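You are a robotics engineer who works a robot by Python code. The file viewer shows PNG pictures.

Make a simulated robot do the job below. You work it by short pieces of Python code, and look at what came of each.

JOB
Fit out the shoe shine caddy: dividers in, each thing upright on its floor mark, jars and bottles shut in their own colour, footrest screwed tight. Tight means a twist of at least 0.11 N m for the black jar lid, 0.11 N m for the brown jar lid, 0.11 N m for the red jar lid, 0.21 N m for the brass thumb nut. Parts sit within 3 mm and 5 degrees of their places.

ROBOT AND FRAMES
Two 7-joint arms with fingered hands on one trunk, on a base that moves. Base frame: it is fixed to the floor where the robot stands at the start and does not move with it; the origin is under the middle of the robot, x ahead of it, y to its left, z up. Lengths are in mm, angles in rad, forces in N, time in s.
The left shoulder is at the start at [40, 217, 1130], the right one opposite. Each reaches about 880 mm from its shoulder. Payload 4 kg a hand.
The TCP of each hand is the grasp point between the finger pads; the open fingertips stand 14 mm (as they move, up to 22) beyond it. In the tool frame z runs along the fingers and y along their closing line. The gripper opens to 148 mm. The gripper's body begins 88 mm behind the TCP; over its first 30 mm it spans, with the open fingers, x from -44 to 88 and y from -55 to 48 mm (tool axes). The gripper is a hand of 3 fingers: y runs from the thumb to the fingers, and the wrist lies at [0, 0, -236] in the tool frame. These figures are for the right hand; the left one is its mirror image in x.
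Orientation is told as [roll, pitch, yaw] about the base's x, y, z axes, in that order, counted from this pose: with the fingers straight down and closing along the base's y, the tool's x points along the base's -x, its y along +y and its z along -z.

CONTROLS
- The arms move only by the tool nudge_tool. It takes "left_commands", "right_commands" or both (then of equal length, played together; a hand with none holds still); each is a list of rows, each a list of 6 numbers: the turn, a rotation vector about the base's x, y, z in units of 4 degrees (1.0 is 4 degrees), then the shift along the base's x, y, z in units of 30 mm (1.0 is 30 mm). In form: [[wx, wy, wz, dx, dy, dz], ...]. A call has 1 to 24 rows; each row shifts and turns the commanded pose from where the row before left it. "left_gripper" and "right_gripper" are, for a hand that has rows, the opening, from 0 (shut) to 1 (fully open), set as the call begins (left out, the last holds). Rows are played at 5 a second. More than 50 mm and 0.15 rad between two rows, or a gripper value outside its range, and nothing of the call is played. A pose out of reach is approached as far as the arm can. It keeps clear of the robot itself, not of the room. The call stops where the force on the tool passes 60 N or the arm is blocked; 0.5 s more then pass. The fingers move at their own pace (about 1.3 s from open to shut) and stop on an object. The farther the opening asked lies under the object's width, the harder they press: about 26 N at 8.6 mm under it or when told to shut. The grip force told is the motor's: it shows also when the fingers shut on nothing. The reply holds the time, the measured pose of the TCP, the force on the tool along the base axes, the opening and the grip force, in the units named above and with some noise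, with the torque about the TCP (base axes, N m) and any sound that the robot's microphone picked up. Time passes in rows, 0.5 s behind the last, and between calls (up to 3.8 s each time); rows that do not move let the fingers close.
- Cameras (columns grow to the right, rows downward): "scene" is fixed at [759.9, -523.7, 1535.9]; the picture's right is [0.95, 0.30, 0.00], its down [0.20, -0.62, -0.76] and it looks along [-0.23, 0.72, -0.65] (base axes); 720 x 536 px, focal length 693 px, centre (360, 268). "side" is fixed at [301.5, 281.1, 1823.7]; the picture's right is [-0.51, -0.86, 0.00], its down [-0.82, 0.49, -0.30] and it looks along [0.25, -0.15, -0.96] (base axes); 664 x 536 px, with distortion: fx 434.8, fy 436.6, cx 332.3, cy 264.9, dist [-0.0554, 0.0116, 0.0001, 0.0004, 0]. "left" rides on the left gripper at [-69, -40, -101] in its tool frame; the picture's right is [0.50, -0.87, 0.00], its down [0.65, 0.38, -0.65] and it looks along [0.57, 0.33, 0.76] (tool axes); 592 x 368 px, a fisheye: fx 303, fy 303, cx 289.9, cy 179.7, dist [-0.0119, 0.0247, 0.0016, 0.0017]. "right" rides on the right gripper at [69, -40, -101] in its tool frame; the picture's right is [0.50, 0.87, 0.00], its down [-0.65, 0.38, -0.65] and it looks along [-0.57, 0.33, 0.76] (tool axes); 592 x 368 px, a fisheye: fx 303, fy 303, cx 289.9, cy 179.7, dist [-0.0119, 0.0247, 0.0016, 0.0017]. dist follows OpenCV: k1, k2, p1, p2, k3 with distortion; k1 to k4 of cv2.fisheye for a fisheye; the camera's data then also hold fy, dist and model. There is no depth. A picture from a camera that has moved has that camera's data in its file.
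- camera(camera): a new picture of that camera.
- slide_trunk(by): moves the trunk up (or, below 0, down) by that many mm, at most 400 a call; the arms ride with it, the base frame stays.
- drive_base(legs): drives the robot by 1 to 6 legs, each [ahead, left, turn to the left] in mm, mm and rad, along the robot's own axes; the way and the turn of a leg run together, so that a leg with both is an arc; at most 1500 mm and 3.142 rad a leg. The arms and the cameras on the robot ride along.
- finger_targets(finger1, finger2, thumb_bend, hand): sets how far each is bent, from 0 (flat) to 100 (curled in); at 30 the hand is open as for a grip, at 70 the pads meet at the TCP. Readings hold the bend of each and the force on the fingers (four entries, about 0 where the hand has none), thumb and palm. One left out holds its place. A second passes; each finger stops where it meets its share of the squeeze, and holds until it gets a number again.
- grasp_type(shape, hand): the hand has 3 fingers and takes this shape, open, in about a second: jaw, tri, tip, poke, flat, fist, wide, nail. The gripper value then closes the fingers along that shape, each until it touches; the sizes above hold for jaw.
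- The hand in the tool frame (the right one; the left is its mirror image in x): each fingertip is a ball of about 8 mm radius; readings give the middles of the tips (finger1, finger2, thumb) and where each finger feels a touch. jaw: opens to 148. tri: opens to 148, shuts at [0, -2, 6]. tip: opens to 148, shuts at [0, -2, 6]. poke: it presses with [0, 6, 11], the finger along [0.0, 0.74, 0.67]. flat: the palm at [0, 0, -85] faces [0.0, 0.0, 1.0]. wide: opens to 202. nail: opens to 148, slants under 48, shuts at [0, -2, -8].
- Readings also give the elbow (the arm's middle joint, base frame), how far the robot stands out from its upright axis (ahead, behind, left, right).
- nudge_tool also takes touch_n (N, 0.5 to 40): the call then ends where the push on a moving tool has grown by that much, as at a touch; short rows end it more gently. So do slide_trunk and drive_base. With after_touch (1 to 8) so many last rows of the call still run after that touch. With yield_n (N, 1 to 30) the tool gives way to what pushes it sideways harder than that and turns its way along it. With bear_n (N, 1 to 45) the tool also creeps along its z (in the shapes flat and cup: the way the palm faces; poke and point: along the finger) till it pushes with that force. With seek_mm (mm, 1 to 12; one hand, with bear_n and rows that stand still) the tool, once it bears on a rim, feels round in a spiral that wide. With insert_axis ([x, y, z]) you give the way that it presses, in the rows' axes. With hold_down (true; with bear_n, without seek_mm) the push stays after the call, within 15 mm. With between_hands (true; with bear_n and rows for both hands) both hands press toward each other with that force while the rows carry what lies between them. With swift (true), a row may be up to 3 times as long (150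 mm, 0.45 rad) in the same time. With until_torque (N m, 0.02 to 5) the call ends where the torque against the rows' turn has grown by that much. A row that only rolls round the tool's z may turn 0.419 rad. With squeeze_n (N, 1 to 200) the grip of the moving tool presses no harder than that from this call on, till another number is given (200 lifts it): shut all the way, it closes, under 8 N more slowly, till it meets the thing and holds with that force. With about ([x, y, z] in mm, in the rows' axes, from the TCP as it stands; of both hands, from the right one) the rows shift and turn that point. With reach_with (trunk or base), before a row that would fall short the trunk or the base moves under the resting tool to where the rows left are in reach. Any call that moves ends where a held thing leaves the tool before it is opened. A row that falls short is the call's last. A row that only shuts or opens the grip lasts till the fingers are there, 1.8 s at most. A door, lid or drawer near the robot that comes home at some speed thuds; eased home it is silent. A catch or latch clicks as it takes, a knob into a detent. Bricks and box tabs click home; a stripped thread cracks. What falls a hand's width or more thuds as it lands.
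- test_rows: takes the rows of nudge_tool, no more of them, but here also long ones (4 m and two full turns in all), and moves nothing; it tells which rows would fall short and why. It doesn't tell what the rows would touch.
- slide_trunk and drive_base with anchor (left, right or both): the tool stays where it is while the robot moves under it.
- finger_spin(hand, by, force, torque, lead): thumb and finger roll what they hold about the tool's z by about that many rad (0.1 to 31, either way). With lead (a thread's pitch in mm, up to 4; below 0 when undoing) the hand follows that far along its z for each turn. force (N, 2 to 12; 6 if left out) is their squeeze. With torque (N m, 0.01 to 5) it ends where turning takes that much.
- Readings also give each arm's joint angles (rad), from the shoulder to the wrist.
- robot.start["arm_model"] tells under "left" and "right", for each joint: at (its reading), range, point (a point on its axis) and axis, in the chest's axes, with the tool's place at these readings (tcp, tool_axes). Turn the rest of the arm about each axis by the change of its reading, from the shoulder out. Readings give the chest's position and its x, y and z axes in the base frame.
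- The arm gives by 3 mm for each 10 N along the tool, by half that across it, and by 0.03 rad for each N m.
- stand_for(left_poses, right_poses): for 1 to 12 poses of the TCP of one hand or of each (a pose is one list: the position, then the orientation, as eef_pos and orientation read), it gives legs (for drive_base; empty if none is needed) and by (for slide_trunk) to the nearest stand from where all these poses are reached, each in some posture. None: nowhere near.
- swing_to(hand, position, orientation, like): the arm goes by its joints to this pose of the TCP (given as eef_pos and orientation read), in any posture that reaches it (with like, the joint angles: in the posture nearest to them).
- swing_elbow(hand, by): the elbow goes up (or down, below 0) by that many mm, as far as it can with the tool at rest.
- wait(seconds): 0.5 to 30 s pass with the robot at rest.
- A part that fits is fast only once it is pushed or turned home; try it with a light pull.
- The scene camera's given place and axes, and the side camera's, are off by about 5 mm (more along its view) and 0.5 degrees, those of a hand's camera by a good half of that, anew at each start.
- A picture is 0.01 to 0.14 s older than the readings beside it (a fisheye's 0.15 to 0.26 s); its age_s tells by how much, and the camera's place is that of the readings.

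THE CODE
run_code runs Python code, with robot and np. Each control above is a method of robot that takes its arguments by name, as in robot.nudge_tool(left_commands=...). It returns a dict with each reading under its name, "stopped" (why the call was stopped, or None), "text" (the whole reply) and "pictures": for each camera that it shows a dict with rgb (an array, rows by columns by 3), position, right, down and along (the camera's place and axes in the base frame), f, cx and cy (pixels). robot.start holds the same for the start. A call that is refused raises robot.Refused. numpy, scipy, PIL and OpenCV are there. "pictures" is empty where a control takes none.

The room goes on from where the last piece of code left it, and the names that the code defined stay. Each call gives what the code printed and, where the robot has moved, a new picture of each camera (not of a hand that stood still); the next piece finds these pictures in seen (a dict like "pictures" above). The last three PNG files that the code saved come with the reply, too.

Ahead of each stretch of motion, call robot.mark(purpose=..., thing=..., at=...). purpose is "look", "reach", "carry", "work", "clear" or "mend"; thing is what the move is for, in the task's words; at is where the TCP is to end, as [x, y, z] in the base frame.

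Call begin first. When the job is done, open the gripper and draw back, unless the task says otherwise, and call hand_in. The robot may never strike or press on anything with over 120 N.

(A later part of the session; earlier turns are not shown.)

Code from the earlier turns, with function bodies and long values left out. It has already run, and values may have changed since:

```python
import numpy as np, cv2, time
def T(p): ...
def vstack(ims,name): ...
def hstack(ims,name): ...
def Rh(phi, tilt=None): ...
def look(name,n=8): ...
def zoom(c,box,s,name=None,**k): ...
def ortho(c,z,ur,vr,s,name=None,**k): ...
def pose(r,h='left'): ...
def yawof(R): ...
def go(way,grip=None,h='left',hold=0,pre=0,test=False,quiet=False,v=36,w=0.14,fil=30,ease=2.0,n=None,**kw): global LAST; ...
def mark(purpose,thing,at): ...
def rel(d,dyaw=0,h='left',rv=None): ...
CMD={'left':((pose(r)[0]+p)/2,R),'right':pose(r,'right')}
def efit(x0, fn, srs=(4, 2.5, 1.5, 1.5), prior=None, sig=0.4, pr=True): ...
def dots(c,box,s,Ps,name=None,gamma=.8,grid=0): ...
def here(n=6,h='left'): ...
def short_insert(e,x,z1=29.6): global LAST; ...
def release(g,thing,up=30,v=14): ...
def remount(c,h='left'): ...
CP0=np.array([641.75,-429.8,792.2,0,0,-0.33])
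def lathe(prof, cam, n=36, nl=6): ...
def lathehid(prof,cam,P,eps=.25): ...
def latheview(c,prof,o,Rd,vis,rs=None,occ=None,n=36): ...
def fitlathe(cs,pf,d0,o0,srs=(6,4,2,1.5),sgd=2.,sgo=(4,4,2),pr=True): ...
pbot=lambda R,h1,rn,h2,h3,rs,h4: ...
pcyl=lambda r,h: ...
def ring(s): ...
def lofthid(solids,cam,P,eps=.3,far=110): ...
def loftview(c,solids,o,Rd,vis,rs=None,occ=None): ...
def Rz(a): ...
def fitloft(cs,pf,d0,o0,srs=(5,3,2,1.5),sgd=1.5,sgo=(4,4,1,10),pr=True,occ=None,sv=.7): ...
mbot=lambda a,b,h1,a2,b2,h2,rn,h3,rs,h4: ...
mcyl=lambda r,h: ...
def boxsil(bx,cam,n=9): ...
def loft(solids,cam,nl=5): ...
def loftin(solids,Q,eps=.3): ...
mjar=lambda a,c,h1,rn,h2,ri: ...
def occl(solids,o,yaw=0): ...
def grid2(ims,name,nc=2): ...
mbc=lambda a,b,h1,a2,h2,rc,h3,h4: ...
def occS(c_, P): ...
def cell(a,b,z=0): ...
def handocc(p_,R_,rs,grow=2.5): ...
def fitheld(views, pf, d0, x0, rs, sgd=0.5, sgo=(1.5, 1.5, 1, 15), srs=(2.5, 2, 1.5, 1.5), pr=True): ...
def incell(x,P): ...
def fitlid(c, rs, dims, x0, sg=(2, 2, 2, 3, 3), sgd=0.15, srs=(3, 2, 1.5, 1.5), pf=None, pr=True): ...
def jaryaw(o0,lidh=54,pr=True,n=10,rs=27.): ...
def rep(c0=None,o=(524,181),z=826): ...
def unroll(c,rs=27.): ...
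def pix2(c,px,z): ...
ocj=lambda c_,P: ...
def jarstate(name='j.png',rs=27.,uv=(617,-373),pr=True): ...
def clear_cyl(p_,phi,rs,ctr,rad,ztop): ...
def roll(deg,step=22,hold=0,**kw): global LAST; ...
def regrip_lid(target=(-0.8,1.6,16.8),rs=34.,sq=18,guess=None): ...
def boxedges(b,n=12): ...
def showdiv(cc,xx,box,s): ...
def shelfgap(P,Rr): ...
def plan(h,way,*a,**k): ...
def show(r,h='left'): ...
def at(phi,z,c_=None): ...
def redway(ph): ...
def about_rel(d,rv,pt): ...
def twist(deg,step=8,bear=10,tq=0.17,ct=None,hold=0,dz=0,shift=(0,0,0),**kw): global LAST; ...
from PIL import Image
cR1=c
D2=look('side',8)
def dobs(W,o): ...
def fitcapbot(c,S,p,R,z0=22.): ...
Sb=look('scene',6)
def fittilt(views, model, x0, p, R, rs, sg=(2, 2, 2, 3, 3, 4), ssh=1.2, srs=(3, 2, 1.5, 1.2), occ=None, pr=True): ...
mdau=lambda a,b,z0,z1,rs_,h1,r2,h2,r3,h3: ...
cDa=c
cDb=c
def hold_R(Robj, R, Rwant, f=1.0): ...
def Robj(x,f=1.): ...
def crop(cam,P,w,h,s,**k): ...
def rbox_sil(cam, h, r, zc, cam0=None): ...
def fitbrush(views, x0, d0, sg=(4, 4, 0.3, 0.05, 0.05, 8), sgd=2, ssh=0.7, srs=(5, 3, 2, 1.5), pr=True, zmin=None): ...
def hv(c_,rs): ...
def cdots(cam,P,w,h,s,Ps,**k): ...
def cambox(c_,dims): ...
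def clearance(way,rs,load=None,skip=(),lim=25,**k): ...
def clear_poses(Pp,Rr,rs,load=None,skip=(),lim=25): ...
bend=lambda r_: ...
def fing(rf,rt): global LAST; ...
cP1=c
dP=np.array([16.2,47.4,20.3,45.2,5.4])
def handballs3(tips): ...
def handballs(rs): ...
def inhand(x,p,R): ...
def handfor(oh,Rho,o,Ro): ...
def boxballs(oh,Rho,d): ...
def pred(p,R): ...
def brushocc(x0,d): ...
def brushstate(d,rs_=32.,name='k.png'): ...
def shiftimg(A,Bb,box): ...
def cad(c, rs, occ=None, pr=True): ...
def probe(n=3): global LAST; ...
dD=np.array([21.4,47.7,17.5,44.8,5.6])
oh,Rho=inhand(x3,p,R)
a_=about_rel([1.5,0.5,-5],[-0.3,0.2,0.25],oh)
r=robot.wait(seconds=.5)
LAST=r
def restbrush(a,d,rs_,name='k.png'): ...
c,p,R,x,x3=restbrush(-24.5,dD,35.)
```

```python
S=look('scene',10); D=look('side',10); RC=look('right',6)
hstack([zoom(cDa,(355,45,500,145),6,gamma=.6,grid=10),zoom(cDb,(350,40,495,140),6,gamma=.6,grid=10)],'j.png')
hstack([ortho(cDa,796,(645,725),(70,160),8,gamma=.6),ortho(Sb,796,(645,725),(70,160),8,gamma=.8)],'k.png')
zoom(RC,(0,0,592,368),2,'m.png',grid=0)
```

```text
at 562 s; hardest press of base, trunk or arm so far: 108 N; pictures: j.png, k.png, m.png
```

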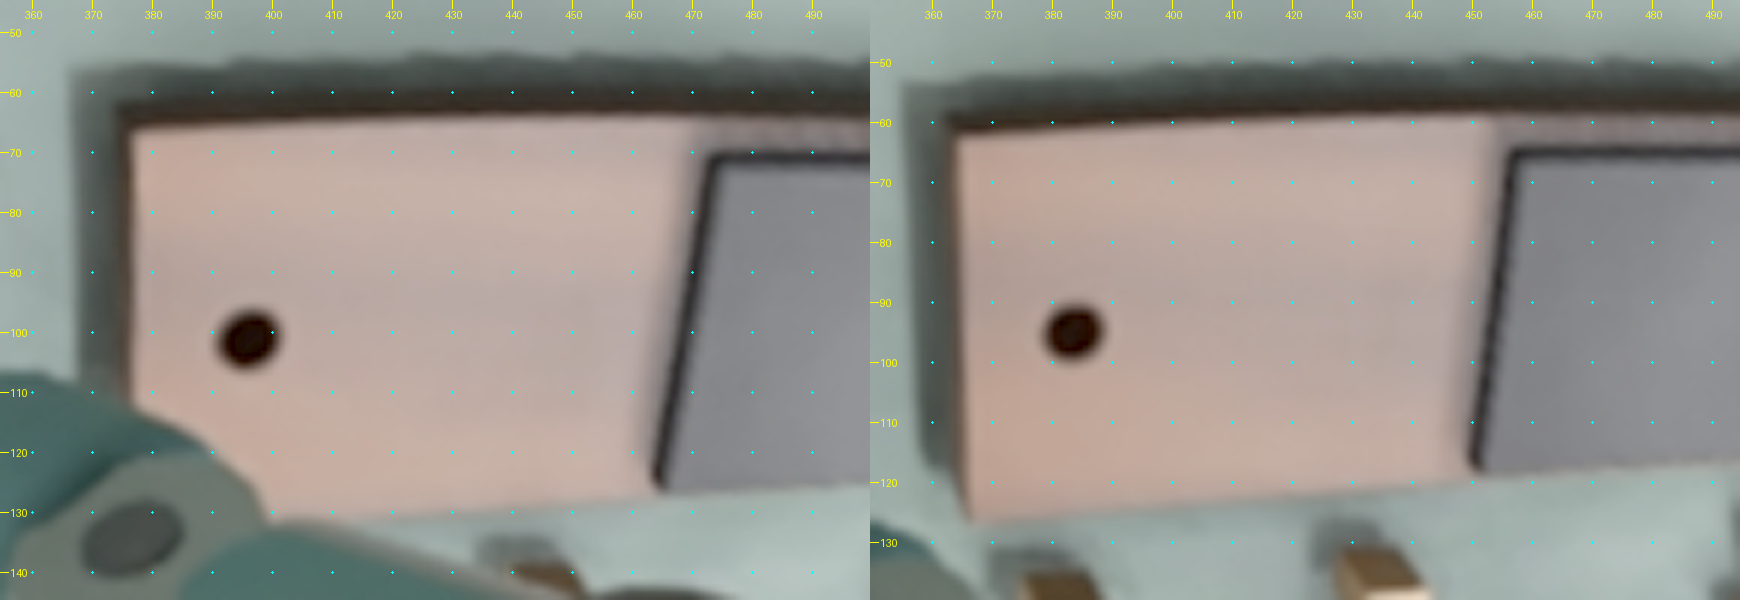

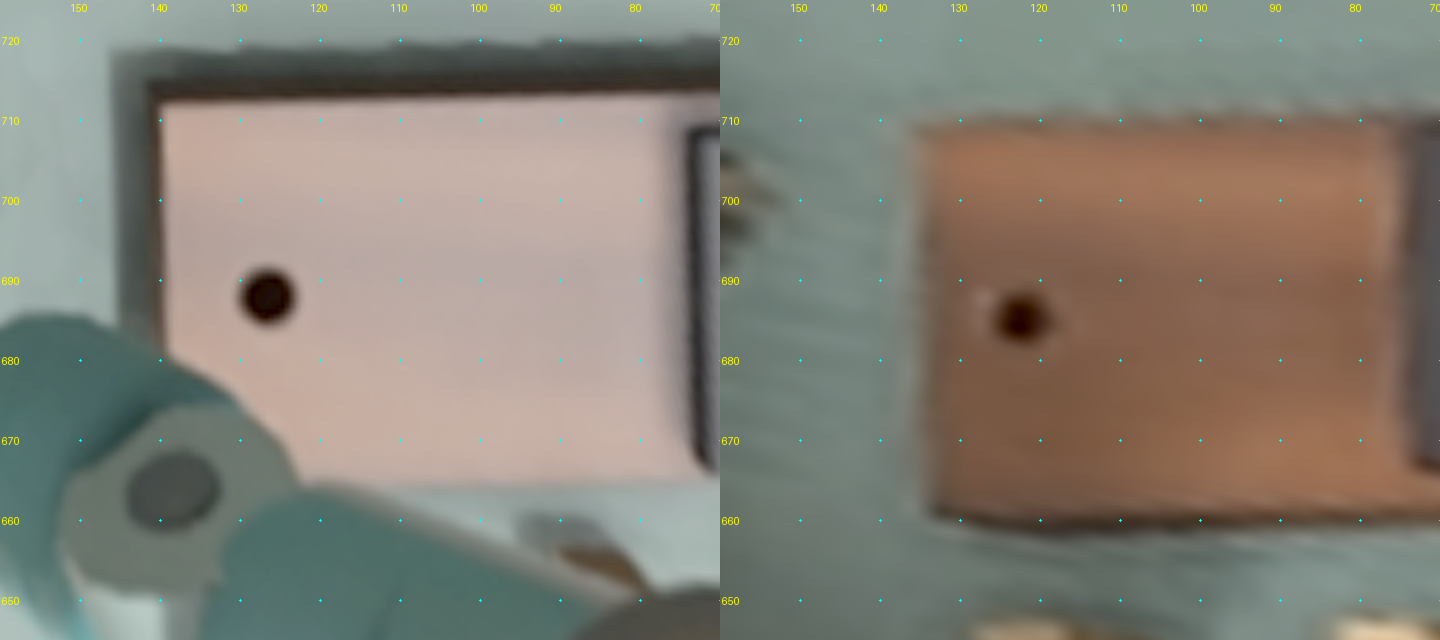

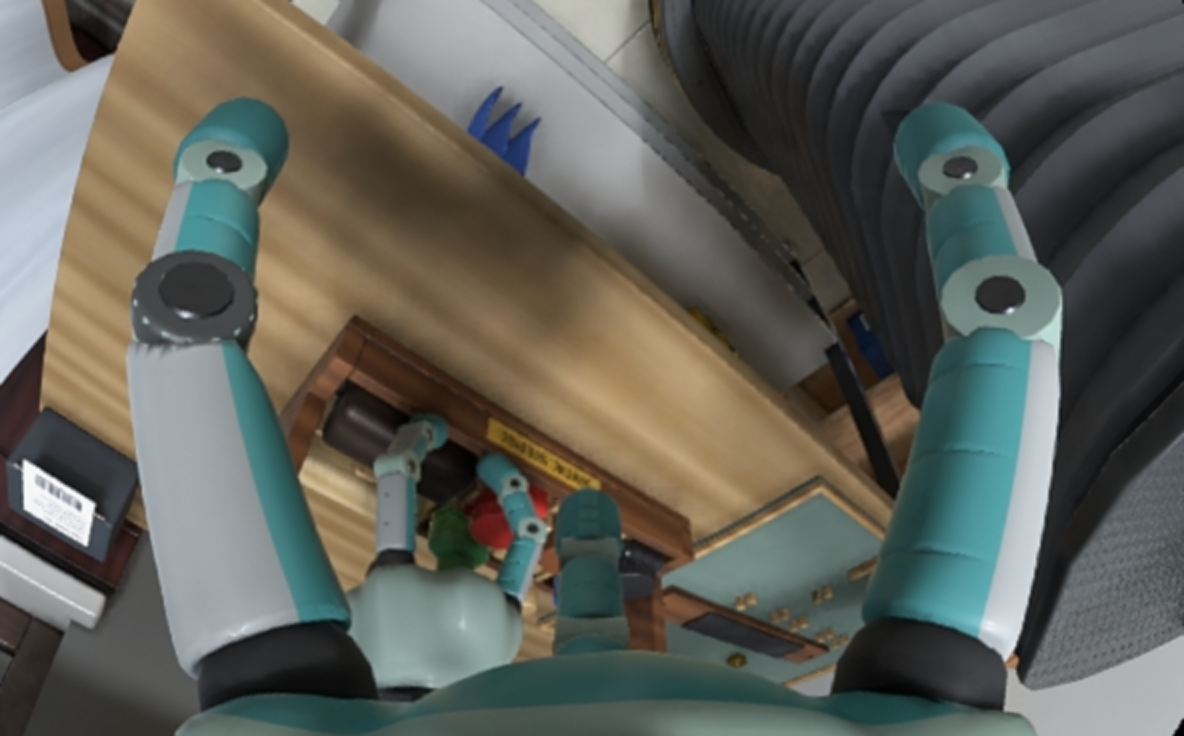

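```python
def boardpts(d,cam):
    # d: half width, half length, thickness, hole offset, hole radius, pad half width, pad half length, pad thickness ; origin under the middle
    a,b,t,hb,hr,pa,pb,pt=d; P=[];Dv=[];ok=[]
    def seg(p0,p1,n,vis=True):
        p0=np.array(p0,float);p1=np.array(p1,float)
        for s in np.linspace(.04,.96,n): P.append(p0*(1-s)+p1*s); Dv.append((p1-p0)/np.linalg.norm(p1-p0)); ok.append(vis)
    for s in (-1,1):
        seg([s*a,-b,t],[s*a,b,t],60); seg([-a,s*b,t],[a,s*b,t],12)
        seg([s*pa,-pb,t+pt],[s*pa,pb,t+pt],30); seg([-pa,s*pb,t+pt],[pa,s*pb,t+pt],10)
        L=np.linalg.norm(cam); seg([s*a,-b,0],[s*a,b,0],40,(s*cam[0]-a)>0.3*L); seg([-a,s*b,0],[a,s*b,0],8,(s*cam[1]-b)>0.3*L)
        for th in np.linspace(0,2*np.pi,16,endpoint=False): P.append([hr*np.cos(th),s*hb+hr*np.sin(th),t]); Dv.append([-np.sin(th),np.cos(th),0]); ok.append(True)
    return np.array(P),np.array(Dv),np.array(ok)
def fitboard(views,x0,d0,sg=(3,3,.3,.03,.03,1),sgd=1.,ssh=.7,srs=(4,2.5,1.5,1.2),pr=True):
    X0=np.r_[x0,d0,np.zeros(3*len(views))]; ss=np.repeat(np.broadcast_to(ssh,len(views)),3)
    def f(x,vis):
        Rc=Robj(x); o=[]; d=x[6:14]
        for j,(c_,occ) in enumerate(views):
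            og=x[:3]+x[14+3*j:17+3*j]; cam=Rc.T@(T(c_['position'])-og); P,Dv,ok=boardpts(d,cam); Pw=og+P@Rc.T; v=None
            if vis:
                v=ok&~lofthid([{'box':(d[5],d[6],d[2],d[2]+d[7],.1)}],cam,P,eps=.05,far=20)
                if occ is not None: v&=~occ(c_,Pw)
            o.append((c_,Pw,Dv@Rc.T,v))
        return o
    x,sd=efit(X0,f,srs=srs,prior=lambda x:(x-X0)/np.r_[sg,np.broadcast_to(sgd,8),ss],pr=pr)
    if pr: print('at',x[:3],'tilt',x[3:5],'yaw',x[5].round(2),'dims',x[6:14],'sd',sd[:14],'shifts',x[14:].round(1))
    return x,[q[1][q[3]] for q in f(x,True)]
xF,PF=fitboard([(Sb,None),(D2,None),hv(cDa,28.7),hv(cDb,15.),hv(cR1,34.)],[689.5,-26.5,784.2,0,0,1.2],[24.7,165,9.6,152,3.6,21.5,99,2.5],sgd=[1,2,1,2,.5,1,2,.7],ssh=1.)
hstack([dots(cDa,(355,45,592,145),4,[PF[2]],gamma=.6),cdots(Sb,[690,-26,795],50,85,4,[PF[0]])],'j.png')
dots(cR1,(200,160,560,270),5,[PF[4]],'k.png',gamma=.6)
dF=xF[6:14].copy(); print([xF[:3]+Rz(xF[5])@[0,s*dF[3],dF[2]] for s in (1,-1)])
```

```text
edges [218, 247, 141, 168, 149] median px 0.22
at [687.39 -28.34 783.3 ] tilt [ 0.03 -0.04] yaw 1.2 dims [ 25.71 166.08   9.08 152.69   3.66  21.81 100.49   5.48] sd [0.46 0.48 0.27 0.03 0.03 0.03 0.06 0.2  0.22 0.19 0.06 0.06 0.17 0.11] shifts [ 0.2 -1.5  2.2  1.6  1.8  0.3 -1.6 -1.1 -6.6 -1.3 -0.3 -6.1  0.9  1.   0.3]
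[array([684.19, 124.32, 792.38]), array([ 690.58, -181.  ,  792.38])]
at 562 s; hardest press of base, trunk or arm so far: 108 N; pictures: j.png, k.png
```

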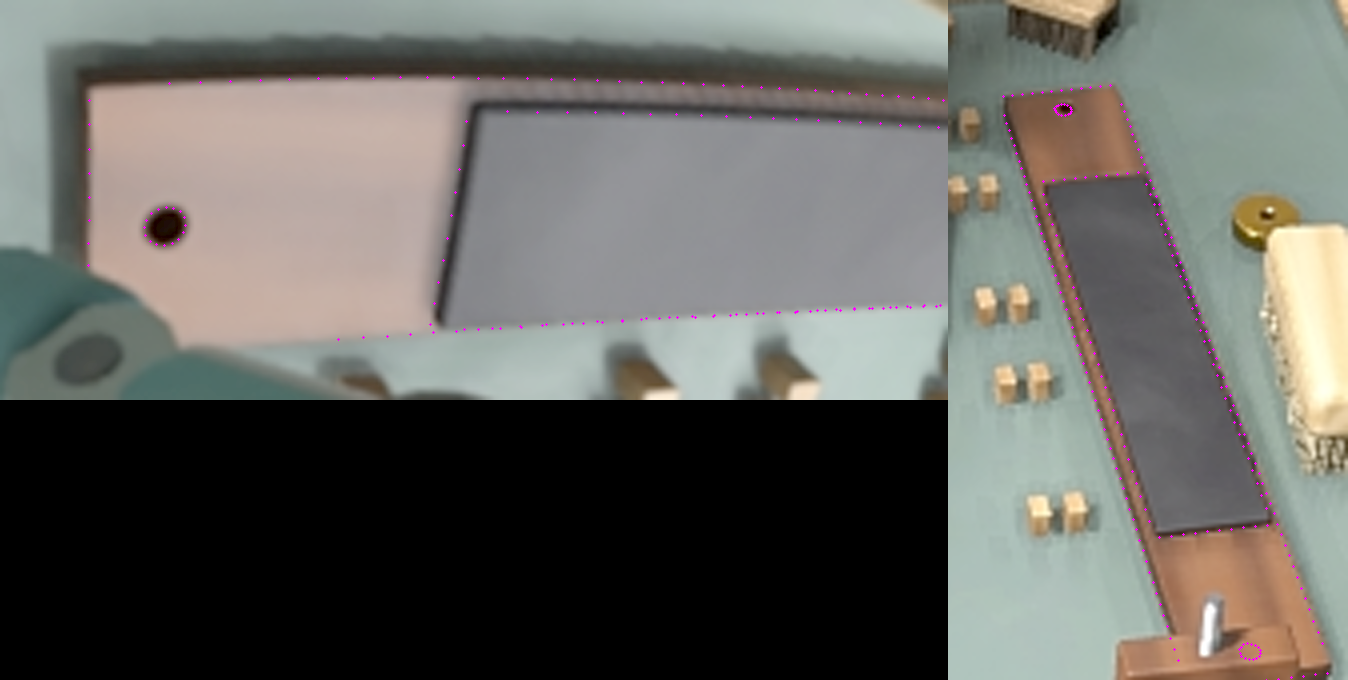

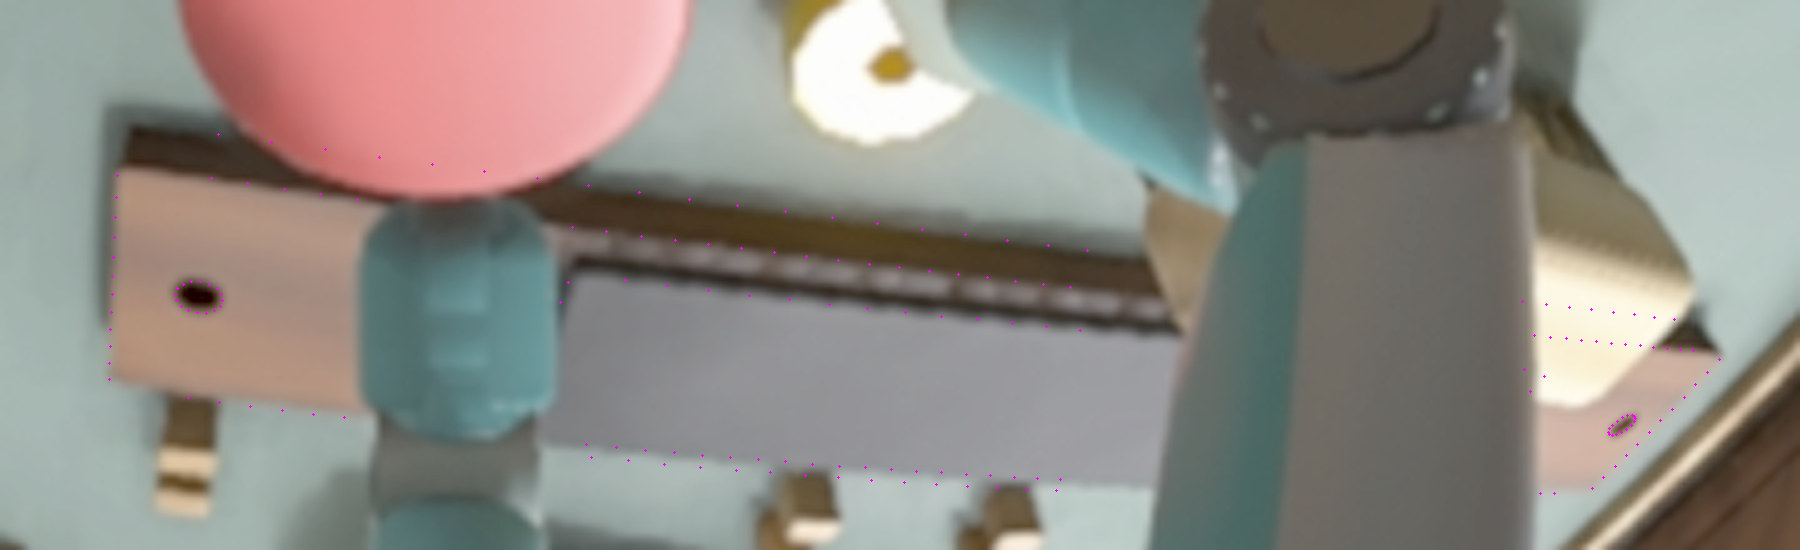

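```python
for t0,w0 in ((9.6,24.5),(11,24.3)):
    xF,PF=fitboard([(Sb,None),(D2,None),hv(cDa,28.7),hv(cDb,15.),hv(cR1,34.),hv(cP1,[30,30,43])],[689.5,-27.5,784.2,0,0,1.2],[w0,165,t0,152.3,3.6,21,99.5,2.5],sgd=[1,2,1,.4,.5,1,2,.5],ssh=.35,srs=(2.5,1.8,1.3,1.2))
hstack([dots(cDa,(355,45,592,145),4,[PF[2]],gamma=.6),cdots(Sb,[690,-26,795],50,85,4,[PF[0]])],'j.png')
vstack([dots(cR1,(200,160,560,270),5,[PF[4]],gamma=.6),dots(cP1,(300,0,560,240),4,[PF[5]],gamma=.6)],'k.png')
dF=xF[6:14].copy(); print([xF[:3]+Rz(xF[5])@[0,s*dF[3],dF[2]] for s in (1,-1)])
```

```text
edges [215, 218, 139, 164, 143, 58] median px 0.24
at [688.78 -26.83 783.52] tilt [-0.   -0.04] yaw 1.2 dims [ 24.9  165.41   9.2  152.37   3.55  21.12  99.12   5.23] sd [0.16 0.19 0.22 0.02 0.03 0.03 0.05 0.13 0.19 0.12 0.06 0.05 0.13 0.09] shifts [-1.3  0.3  0.1  0.6 -0.1  0.3  0.  -0.4 -1.1  0.2  0.1 -0.6  0.4  0.   0.2  0.   0.   0.1]
edges [215, 211, 139, 164, 142, 58] median px 0.23
at [688.84 -26.79 783.53] tilt [-0.   -0.04] yaw 1.2 dims [ 24.87 165.37   9.29 152.34   3.54  21.1   99.12   5.23] sd [0.16 0.19 0.22 0.02 0.03 0.03 0.05 0.13 0.18 0.12 0.06 0.05 0.13 0.09] shifts [-1.4  0.3  0.1  0.8 -0.1  0.3  0.  -0.4 -1.   0.2  0.1 -0.6  0.4  0.   0.2 -0.  -0.   0.1]
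[array([685.66, 125.52, 792.82]), array([ 692.03, -179.09,  792.82])]
at 562 s; hardest press of base, trunk or arm so far: 108 N; pictures: j.png, k.png
```

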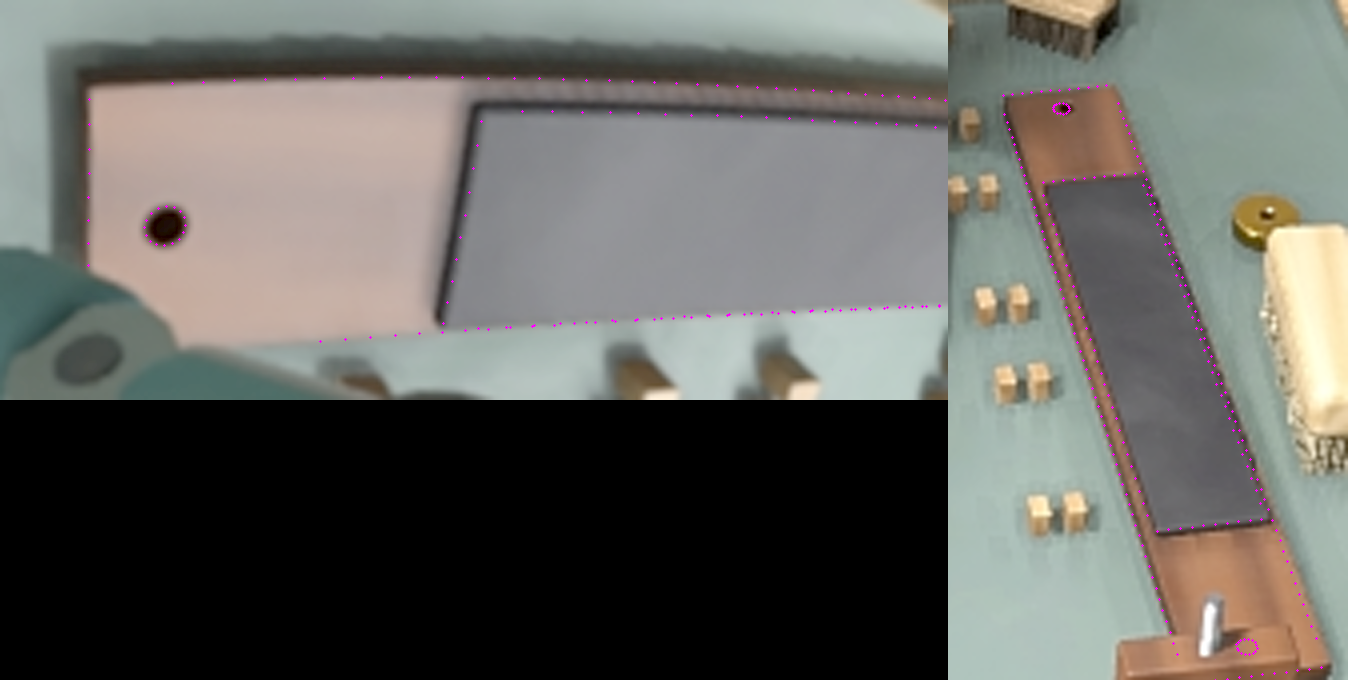

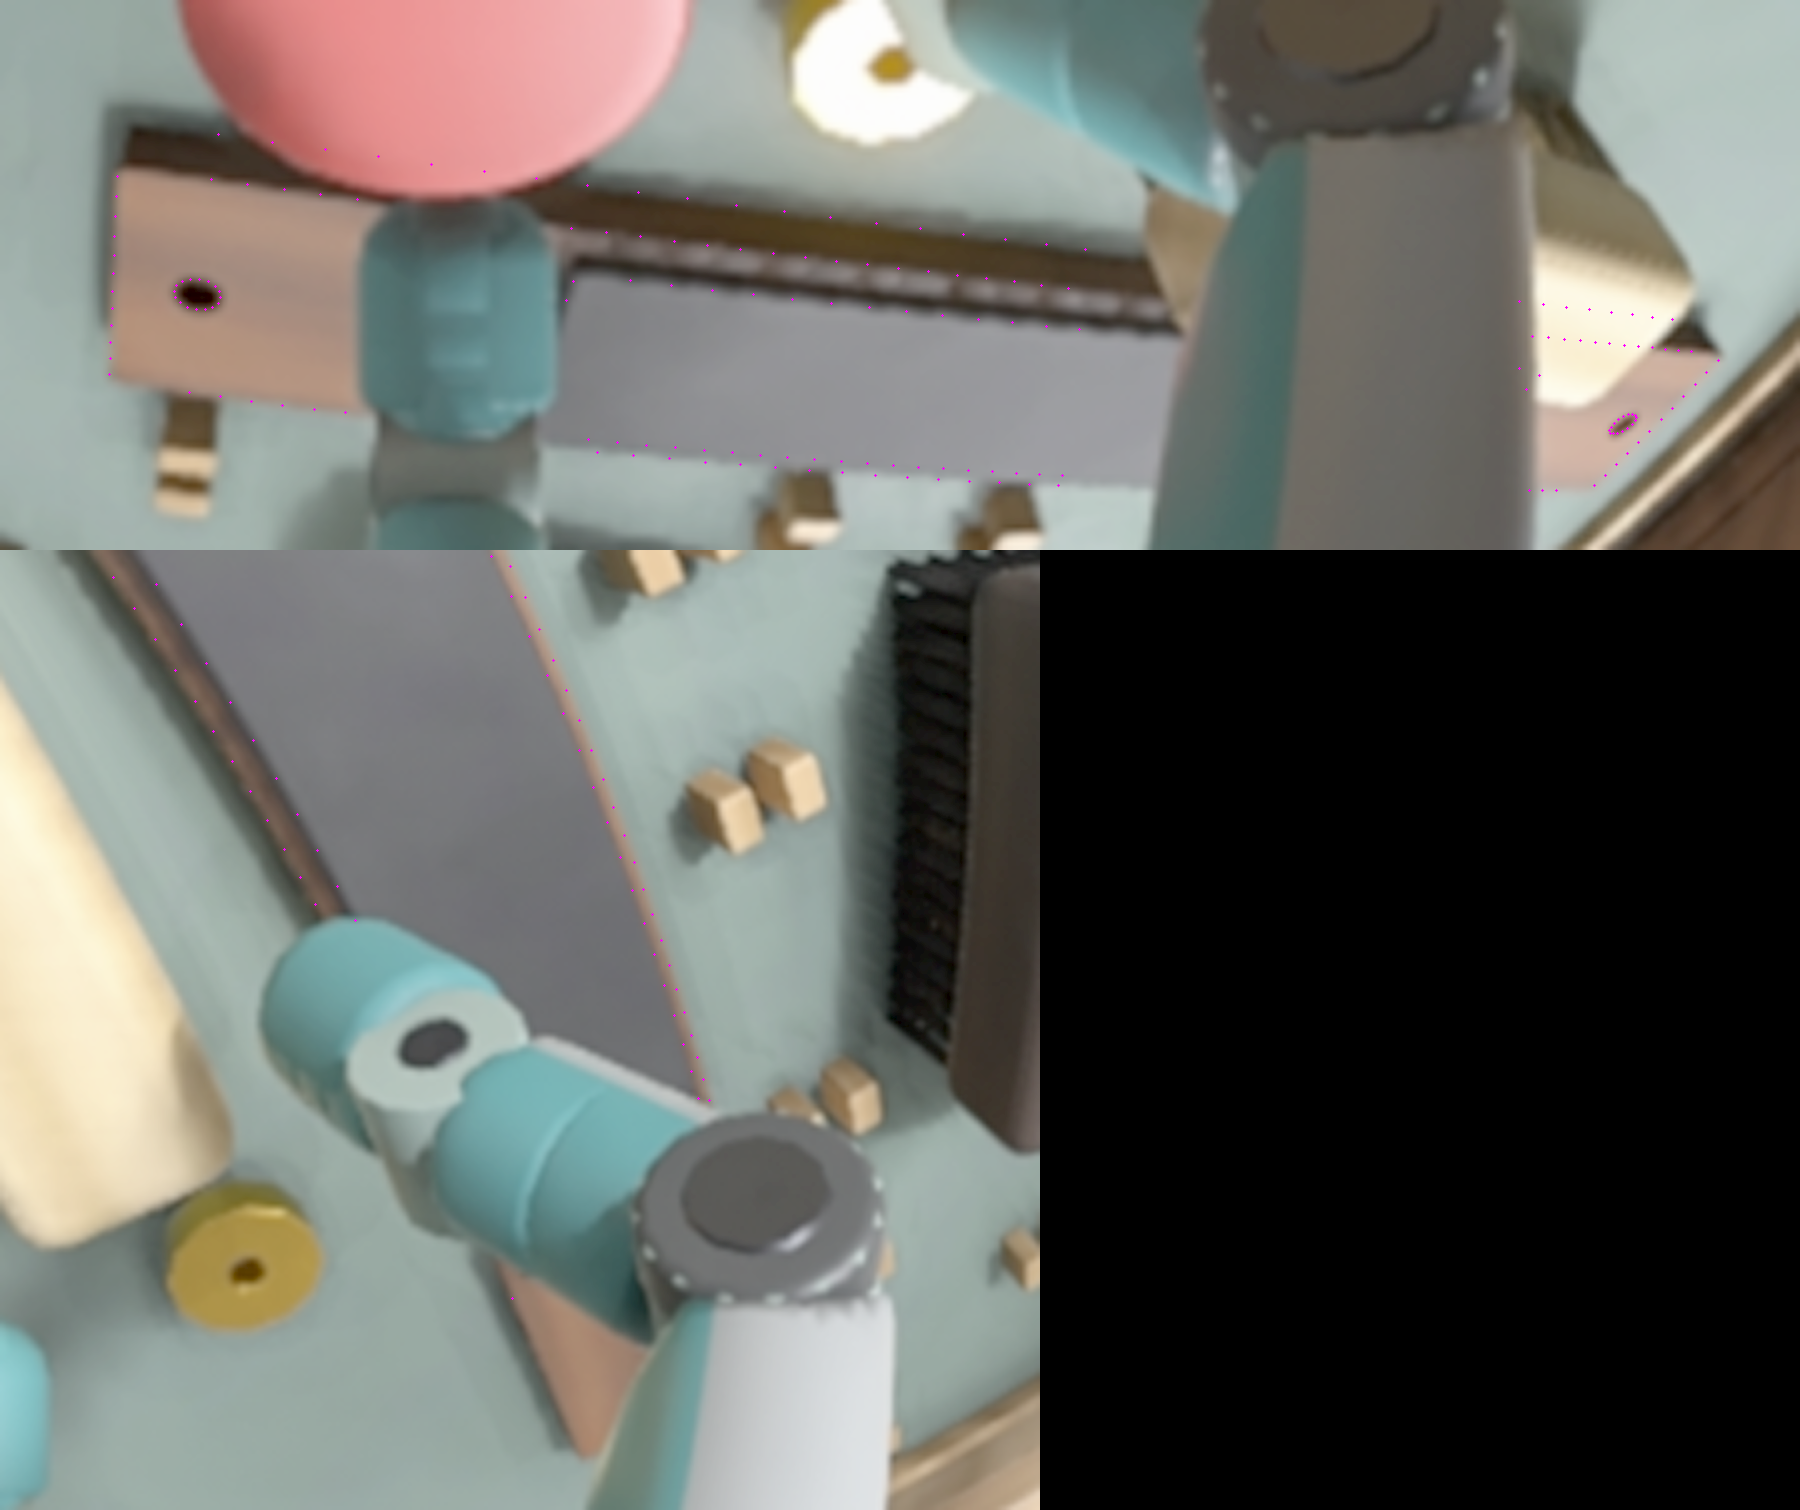

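```python
hstack([ortho(D2,797,(600,830),(-200,160),4.2,gamma=.7)],'j.png')
hstack([ortho(Sb,797,(600,830),(-200,160),4.2,gamma=.8)],'k.png')
```

```text
at 562 s; hardest press of base, trunk or arm so far: 108 N; pictures: j.png, k.png
```

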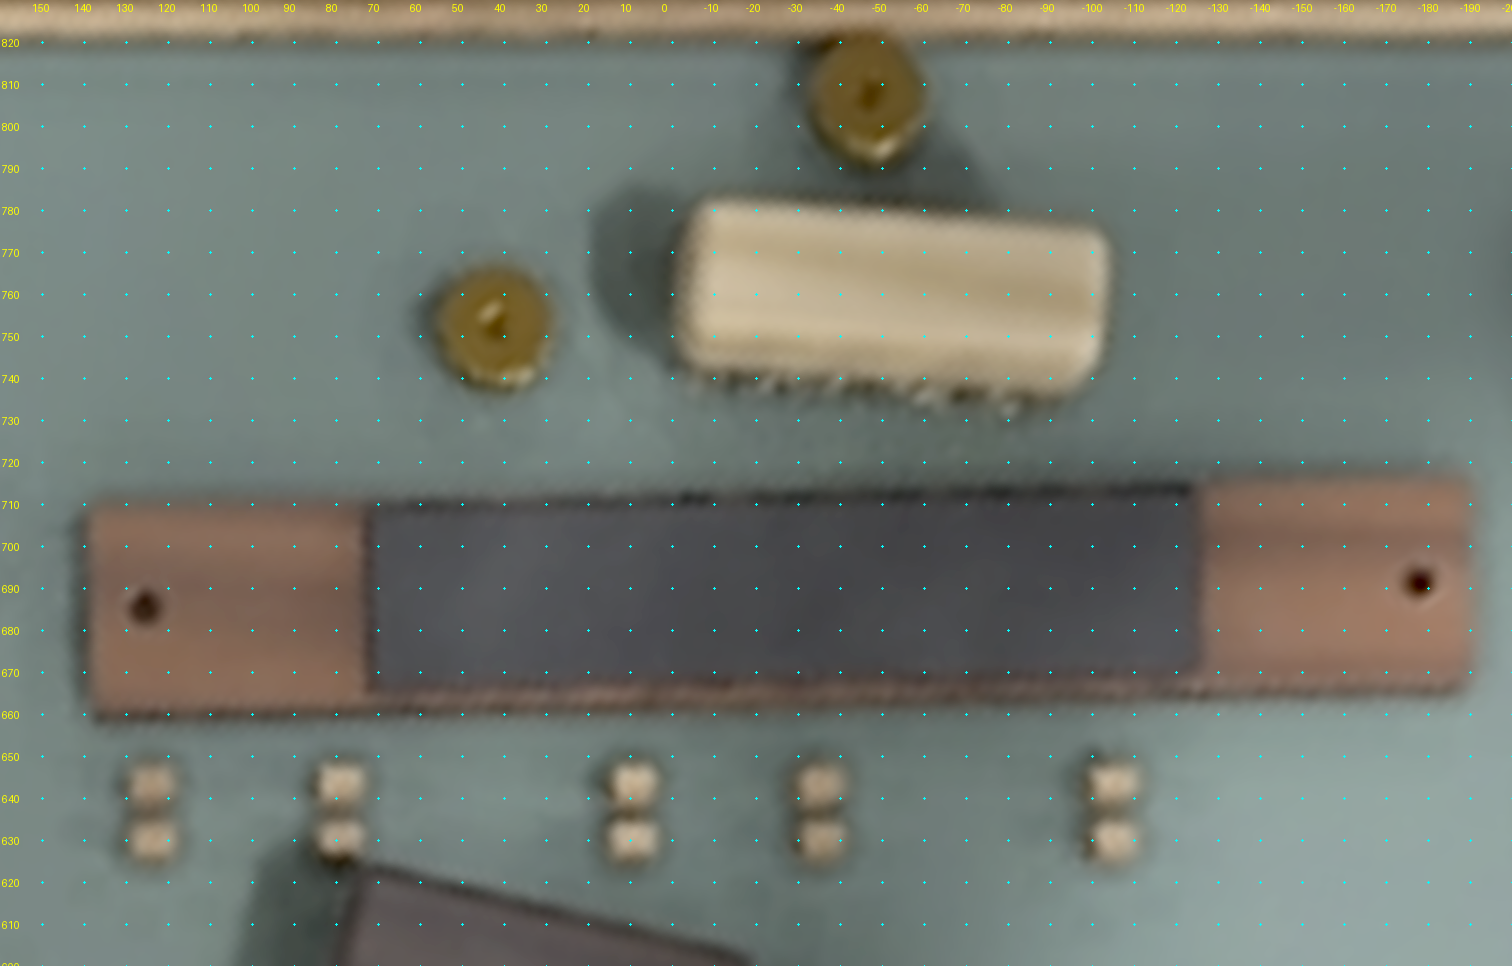

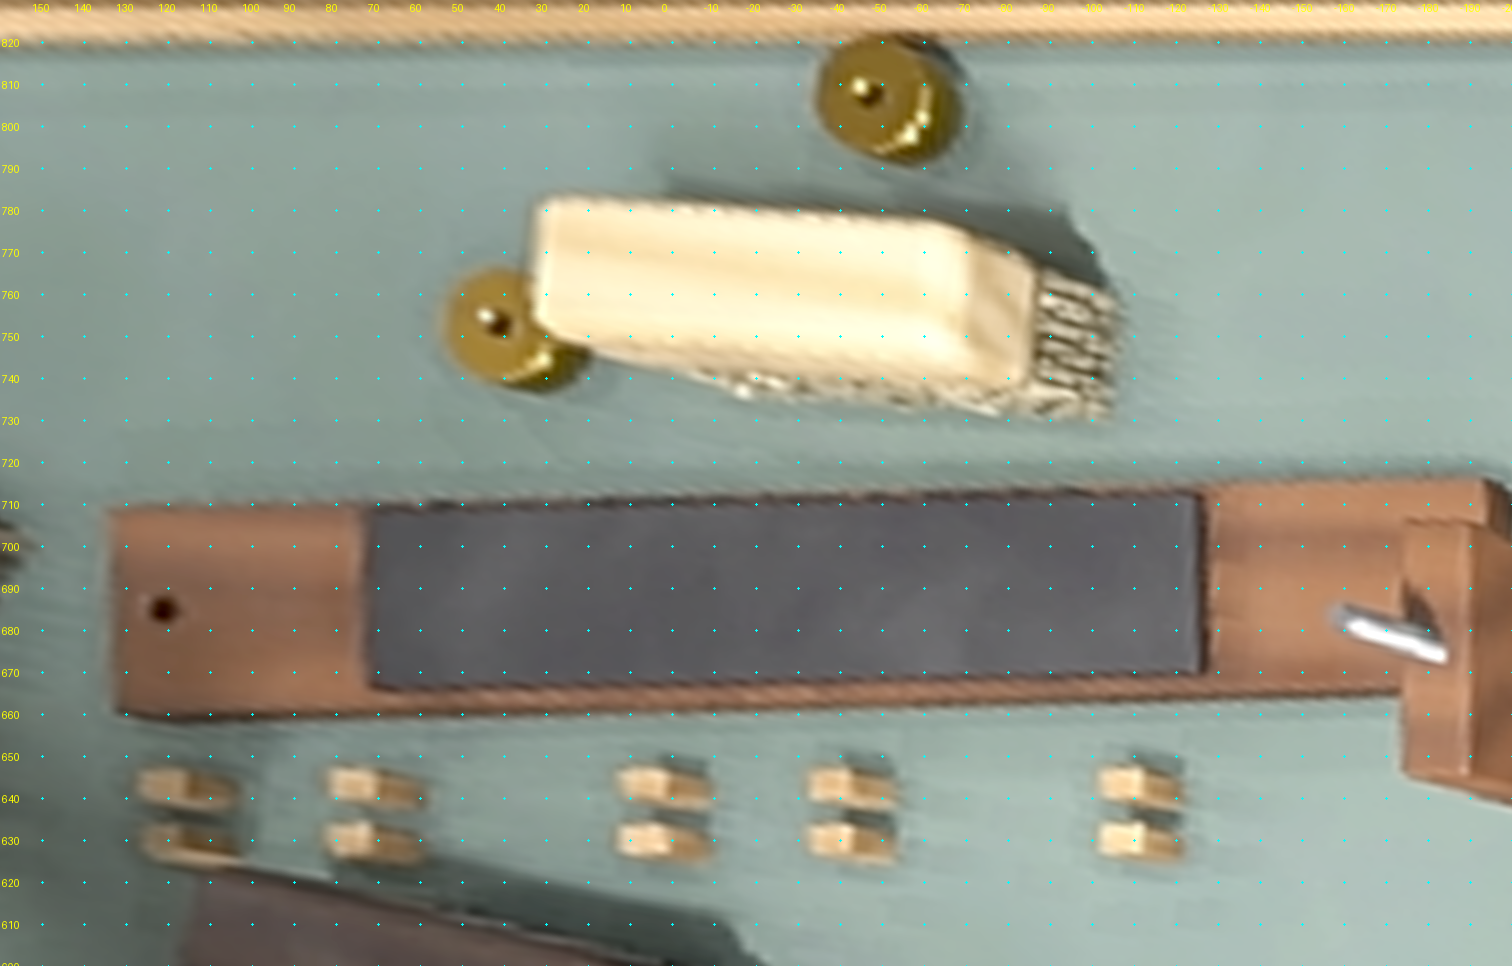

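```python
CMD['left']=((p+pose(LAST)[0])/2,R); p0=CMD['left'][0]
go([([p0[0]-0.5,p0[1]+1,p0[2]+14],None),([p0[0],p0[1]+6,905],Rh(89))],v=22,fil=3,ease=1.5,hold=2)
c,p,R=here(10); tips=np.array(LAST['left_fingertips'])
bD=np.r_[cell(-24.5,-91.3,1.2),0,0,-.3]; bP=np.r_[cell(30.8,-90.5,1.2),0,0,0]
oD,oP=brushocc(bD,dD),brushocc(bP,dP)
x,Pc=cad(c,35.,lambda c2,P:oD(c2,P)|oP(c2,P)); out=[]
for b0,d in ((bD,dD),(bP,dP)):
    x0=b0.copy(); x0[:3]+=x[:3]-np.array(CP0[:3])
    x3,PP=fitbrush([hv(c,tips)],x0,d,sgd=.05,ssh=[.05],sg=(3,3,.4,.05,.05,3),srs=(4,3,2,1.5),zmin=30); out.append(PP[0])
    print('brush in caddy',incell(x,x3),x3[3:6]-x[3:6])
hstack([dots(c,(200,0,520,250),3,[np.concatenate(out),Pc],gamma=.55),ortho(c,x[2]+43,(570,715),(-590,-445),5.5,gamma=.5)],'k.png')
```

```text
t 563.4 uvz [ 598.13 -488.88  905.8 ] yaw 88.96 tilt [-0.29 -0.28] F [-0.45 -0.01 -0.4 ] M [ 0.03  0.03 -0.02] open 52.0 grip 0.0 STOP: None
   ff [0.1, 0.0, 0.1, 0.0, 0.1, 0.0] tips [[-24.2, 14.0, 6.2], [24.9, 14.9, 5.8], [-0.4, -48.7, 7.3]] q [1.705, 0.072, -1.733, 1.452, -1.944, 1.719, 1.119] elbow [ 592. -208. 1176.]
    ["left joints allow a turn about the tool's z of: [4.014, -2.269]"]
cam tcp [ 597.61 -488.41  905.06] yaw 88.97 tilt [-0.17 -0.12]
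edges [109] median px 0.22
caddy [ 641.75 -429.72  793.07    0.18   -0.07   -0.3 ] sd [0.12 0.22 0.32 0.16 0.09 0.07]
edges [58] median px 0.17
at [ 616.34 -518.64  794.61] tilt [-0.01 -0.  ] yaw -0.57 dims [21.41 47.72 17.5  44.81  5.59] sd [0.14 0.36 0.37 0.05 0.05 0.12 0.05 0.05 0.05 0.05 0.05] shifts [-0.  0.  0.]
brush in caddy [-24.93 -89.05   1.85] [-0.18  0.07 -0.26]
edges [36] median px 0.14
at [ 673.61 -518.81  794.26] tilt [-0.  0.] yaw 0.42 dims [16.2 47.4 20.3 45.2  5.4] sd [0.16 0.35 0.4  0.05 0.05 0.15 0.05 0.05 0.05 0.05 0.05] shifts [ 0.  0. -0.]
brush in caddy [ 32.33 -88.92   1.43] [-0.18  0.07  0.72]
at 563 s; hardest press of base, trunk or arm so far: 108 N; pictures: scene, left, side, k.png
```

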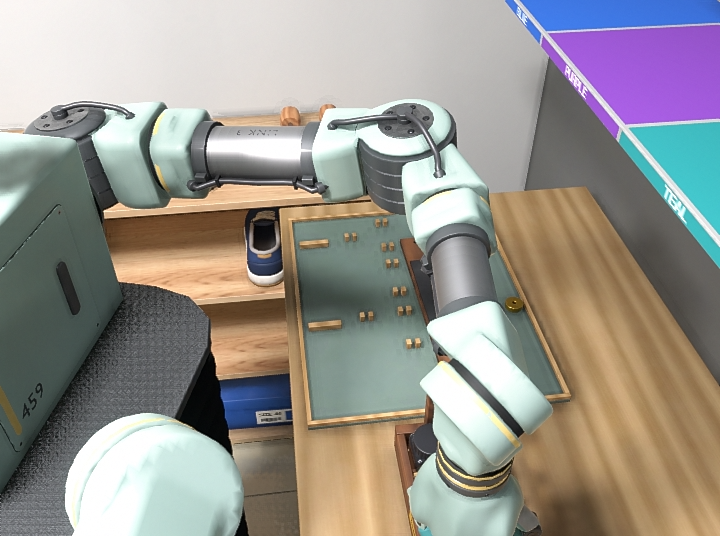

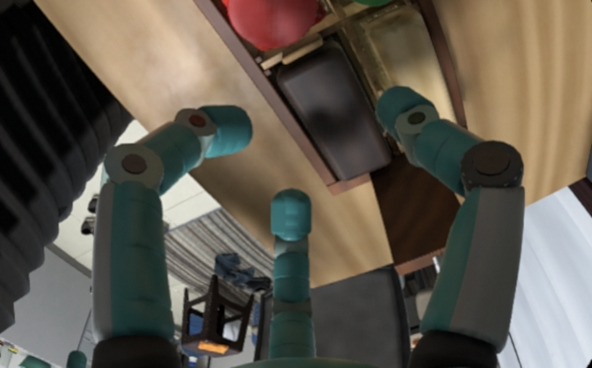

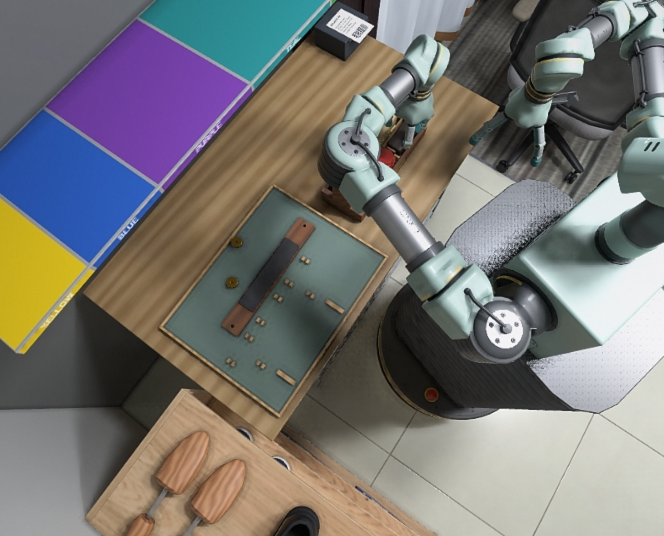

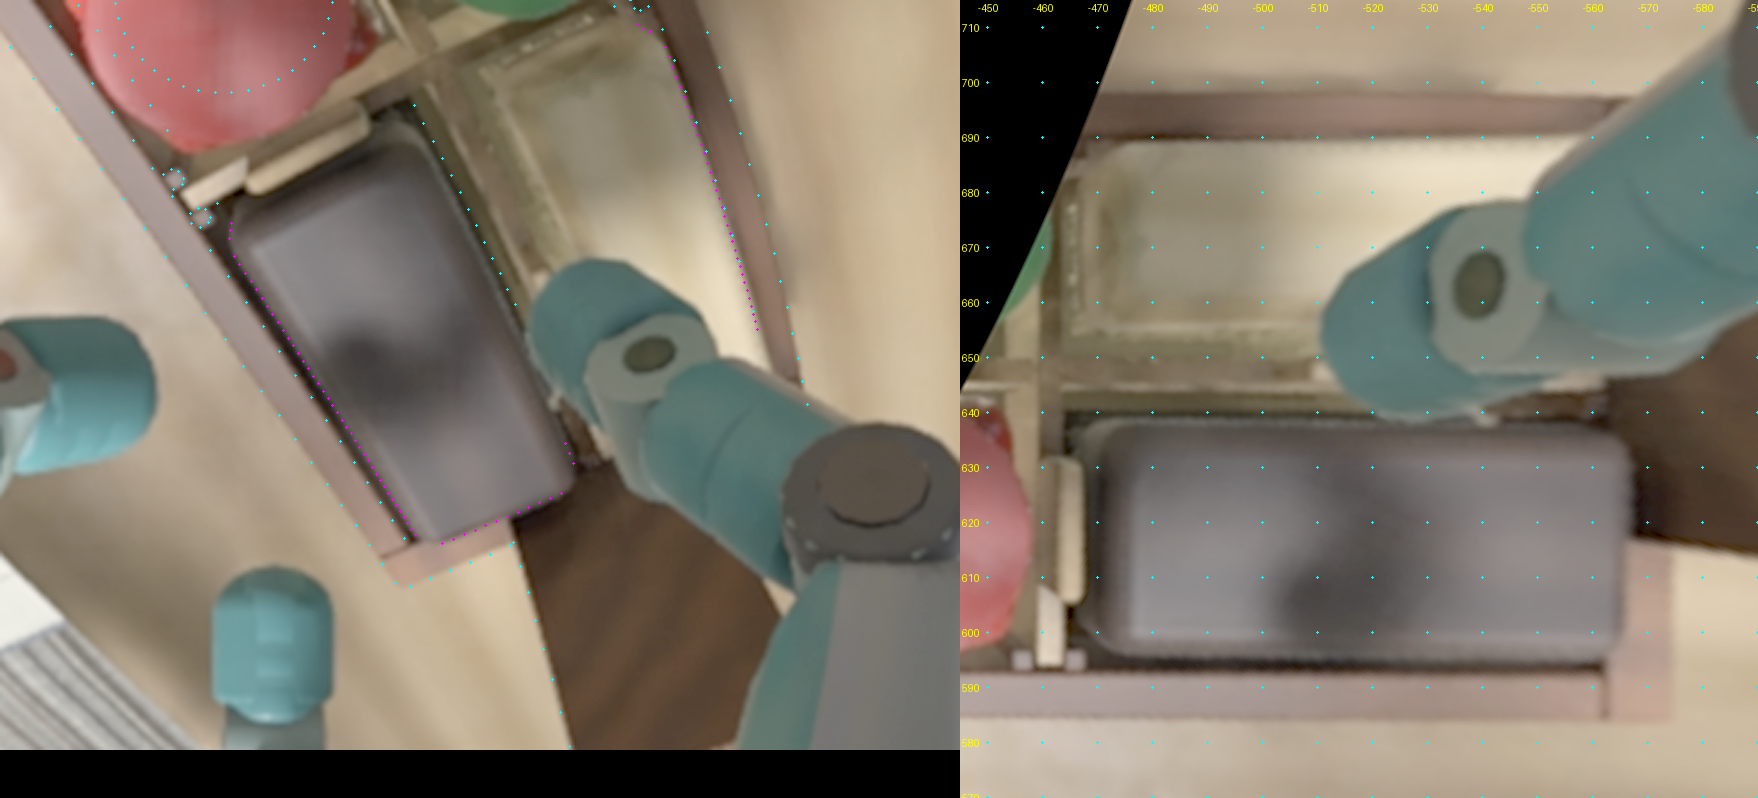

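```python
Sa=look('scene',10); Da=look('side',10); Ra=look('right',10); cL,p,R=here(10)
print(p,yawof(R))
Image.fromarray(np.clip(Sa['rgb'],0,255).astype(np.uint8)).resize((1440,1072)).save('a.png')
Image.fromarray(np.clip(Da['rgb'],0,255).astype(np.uint8)).resize((1328,1072)).save('b.png')
Image.fromarray(np.vstack([np.clip(Ra['rgb'],0,255),np.clip(cL['rgb'],0,255)]).astype(np.uint8)).resize((1184,1472)).save('c.png')
```

```text
cam tcp [ 597.61 -488.41  905.06] yaw 88.97 tilt [-0.17 -0.12]
[ 597.61 -488.41  905.06] 88.97174277678448
at 563 s; hardest press of base, trunk or arm so far: 108 N; pictures: a.png, b.png, c.png
```

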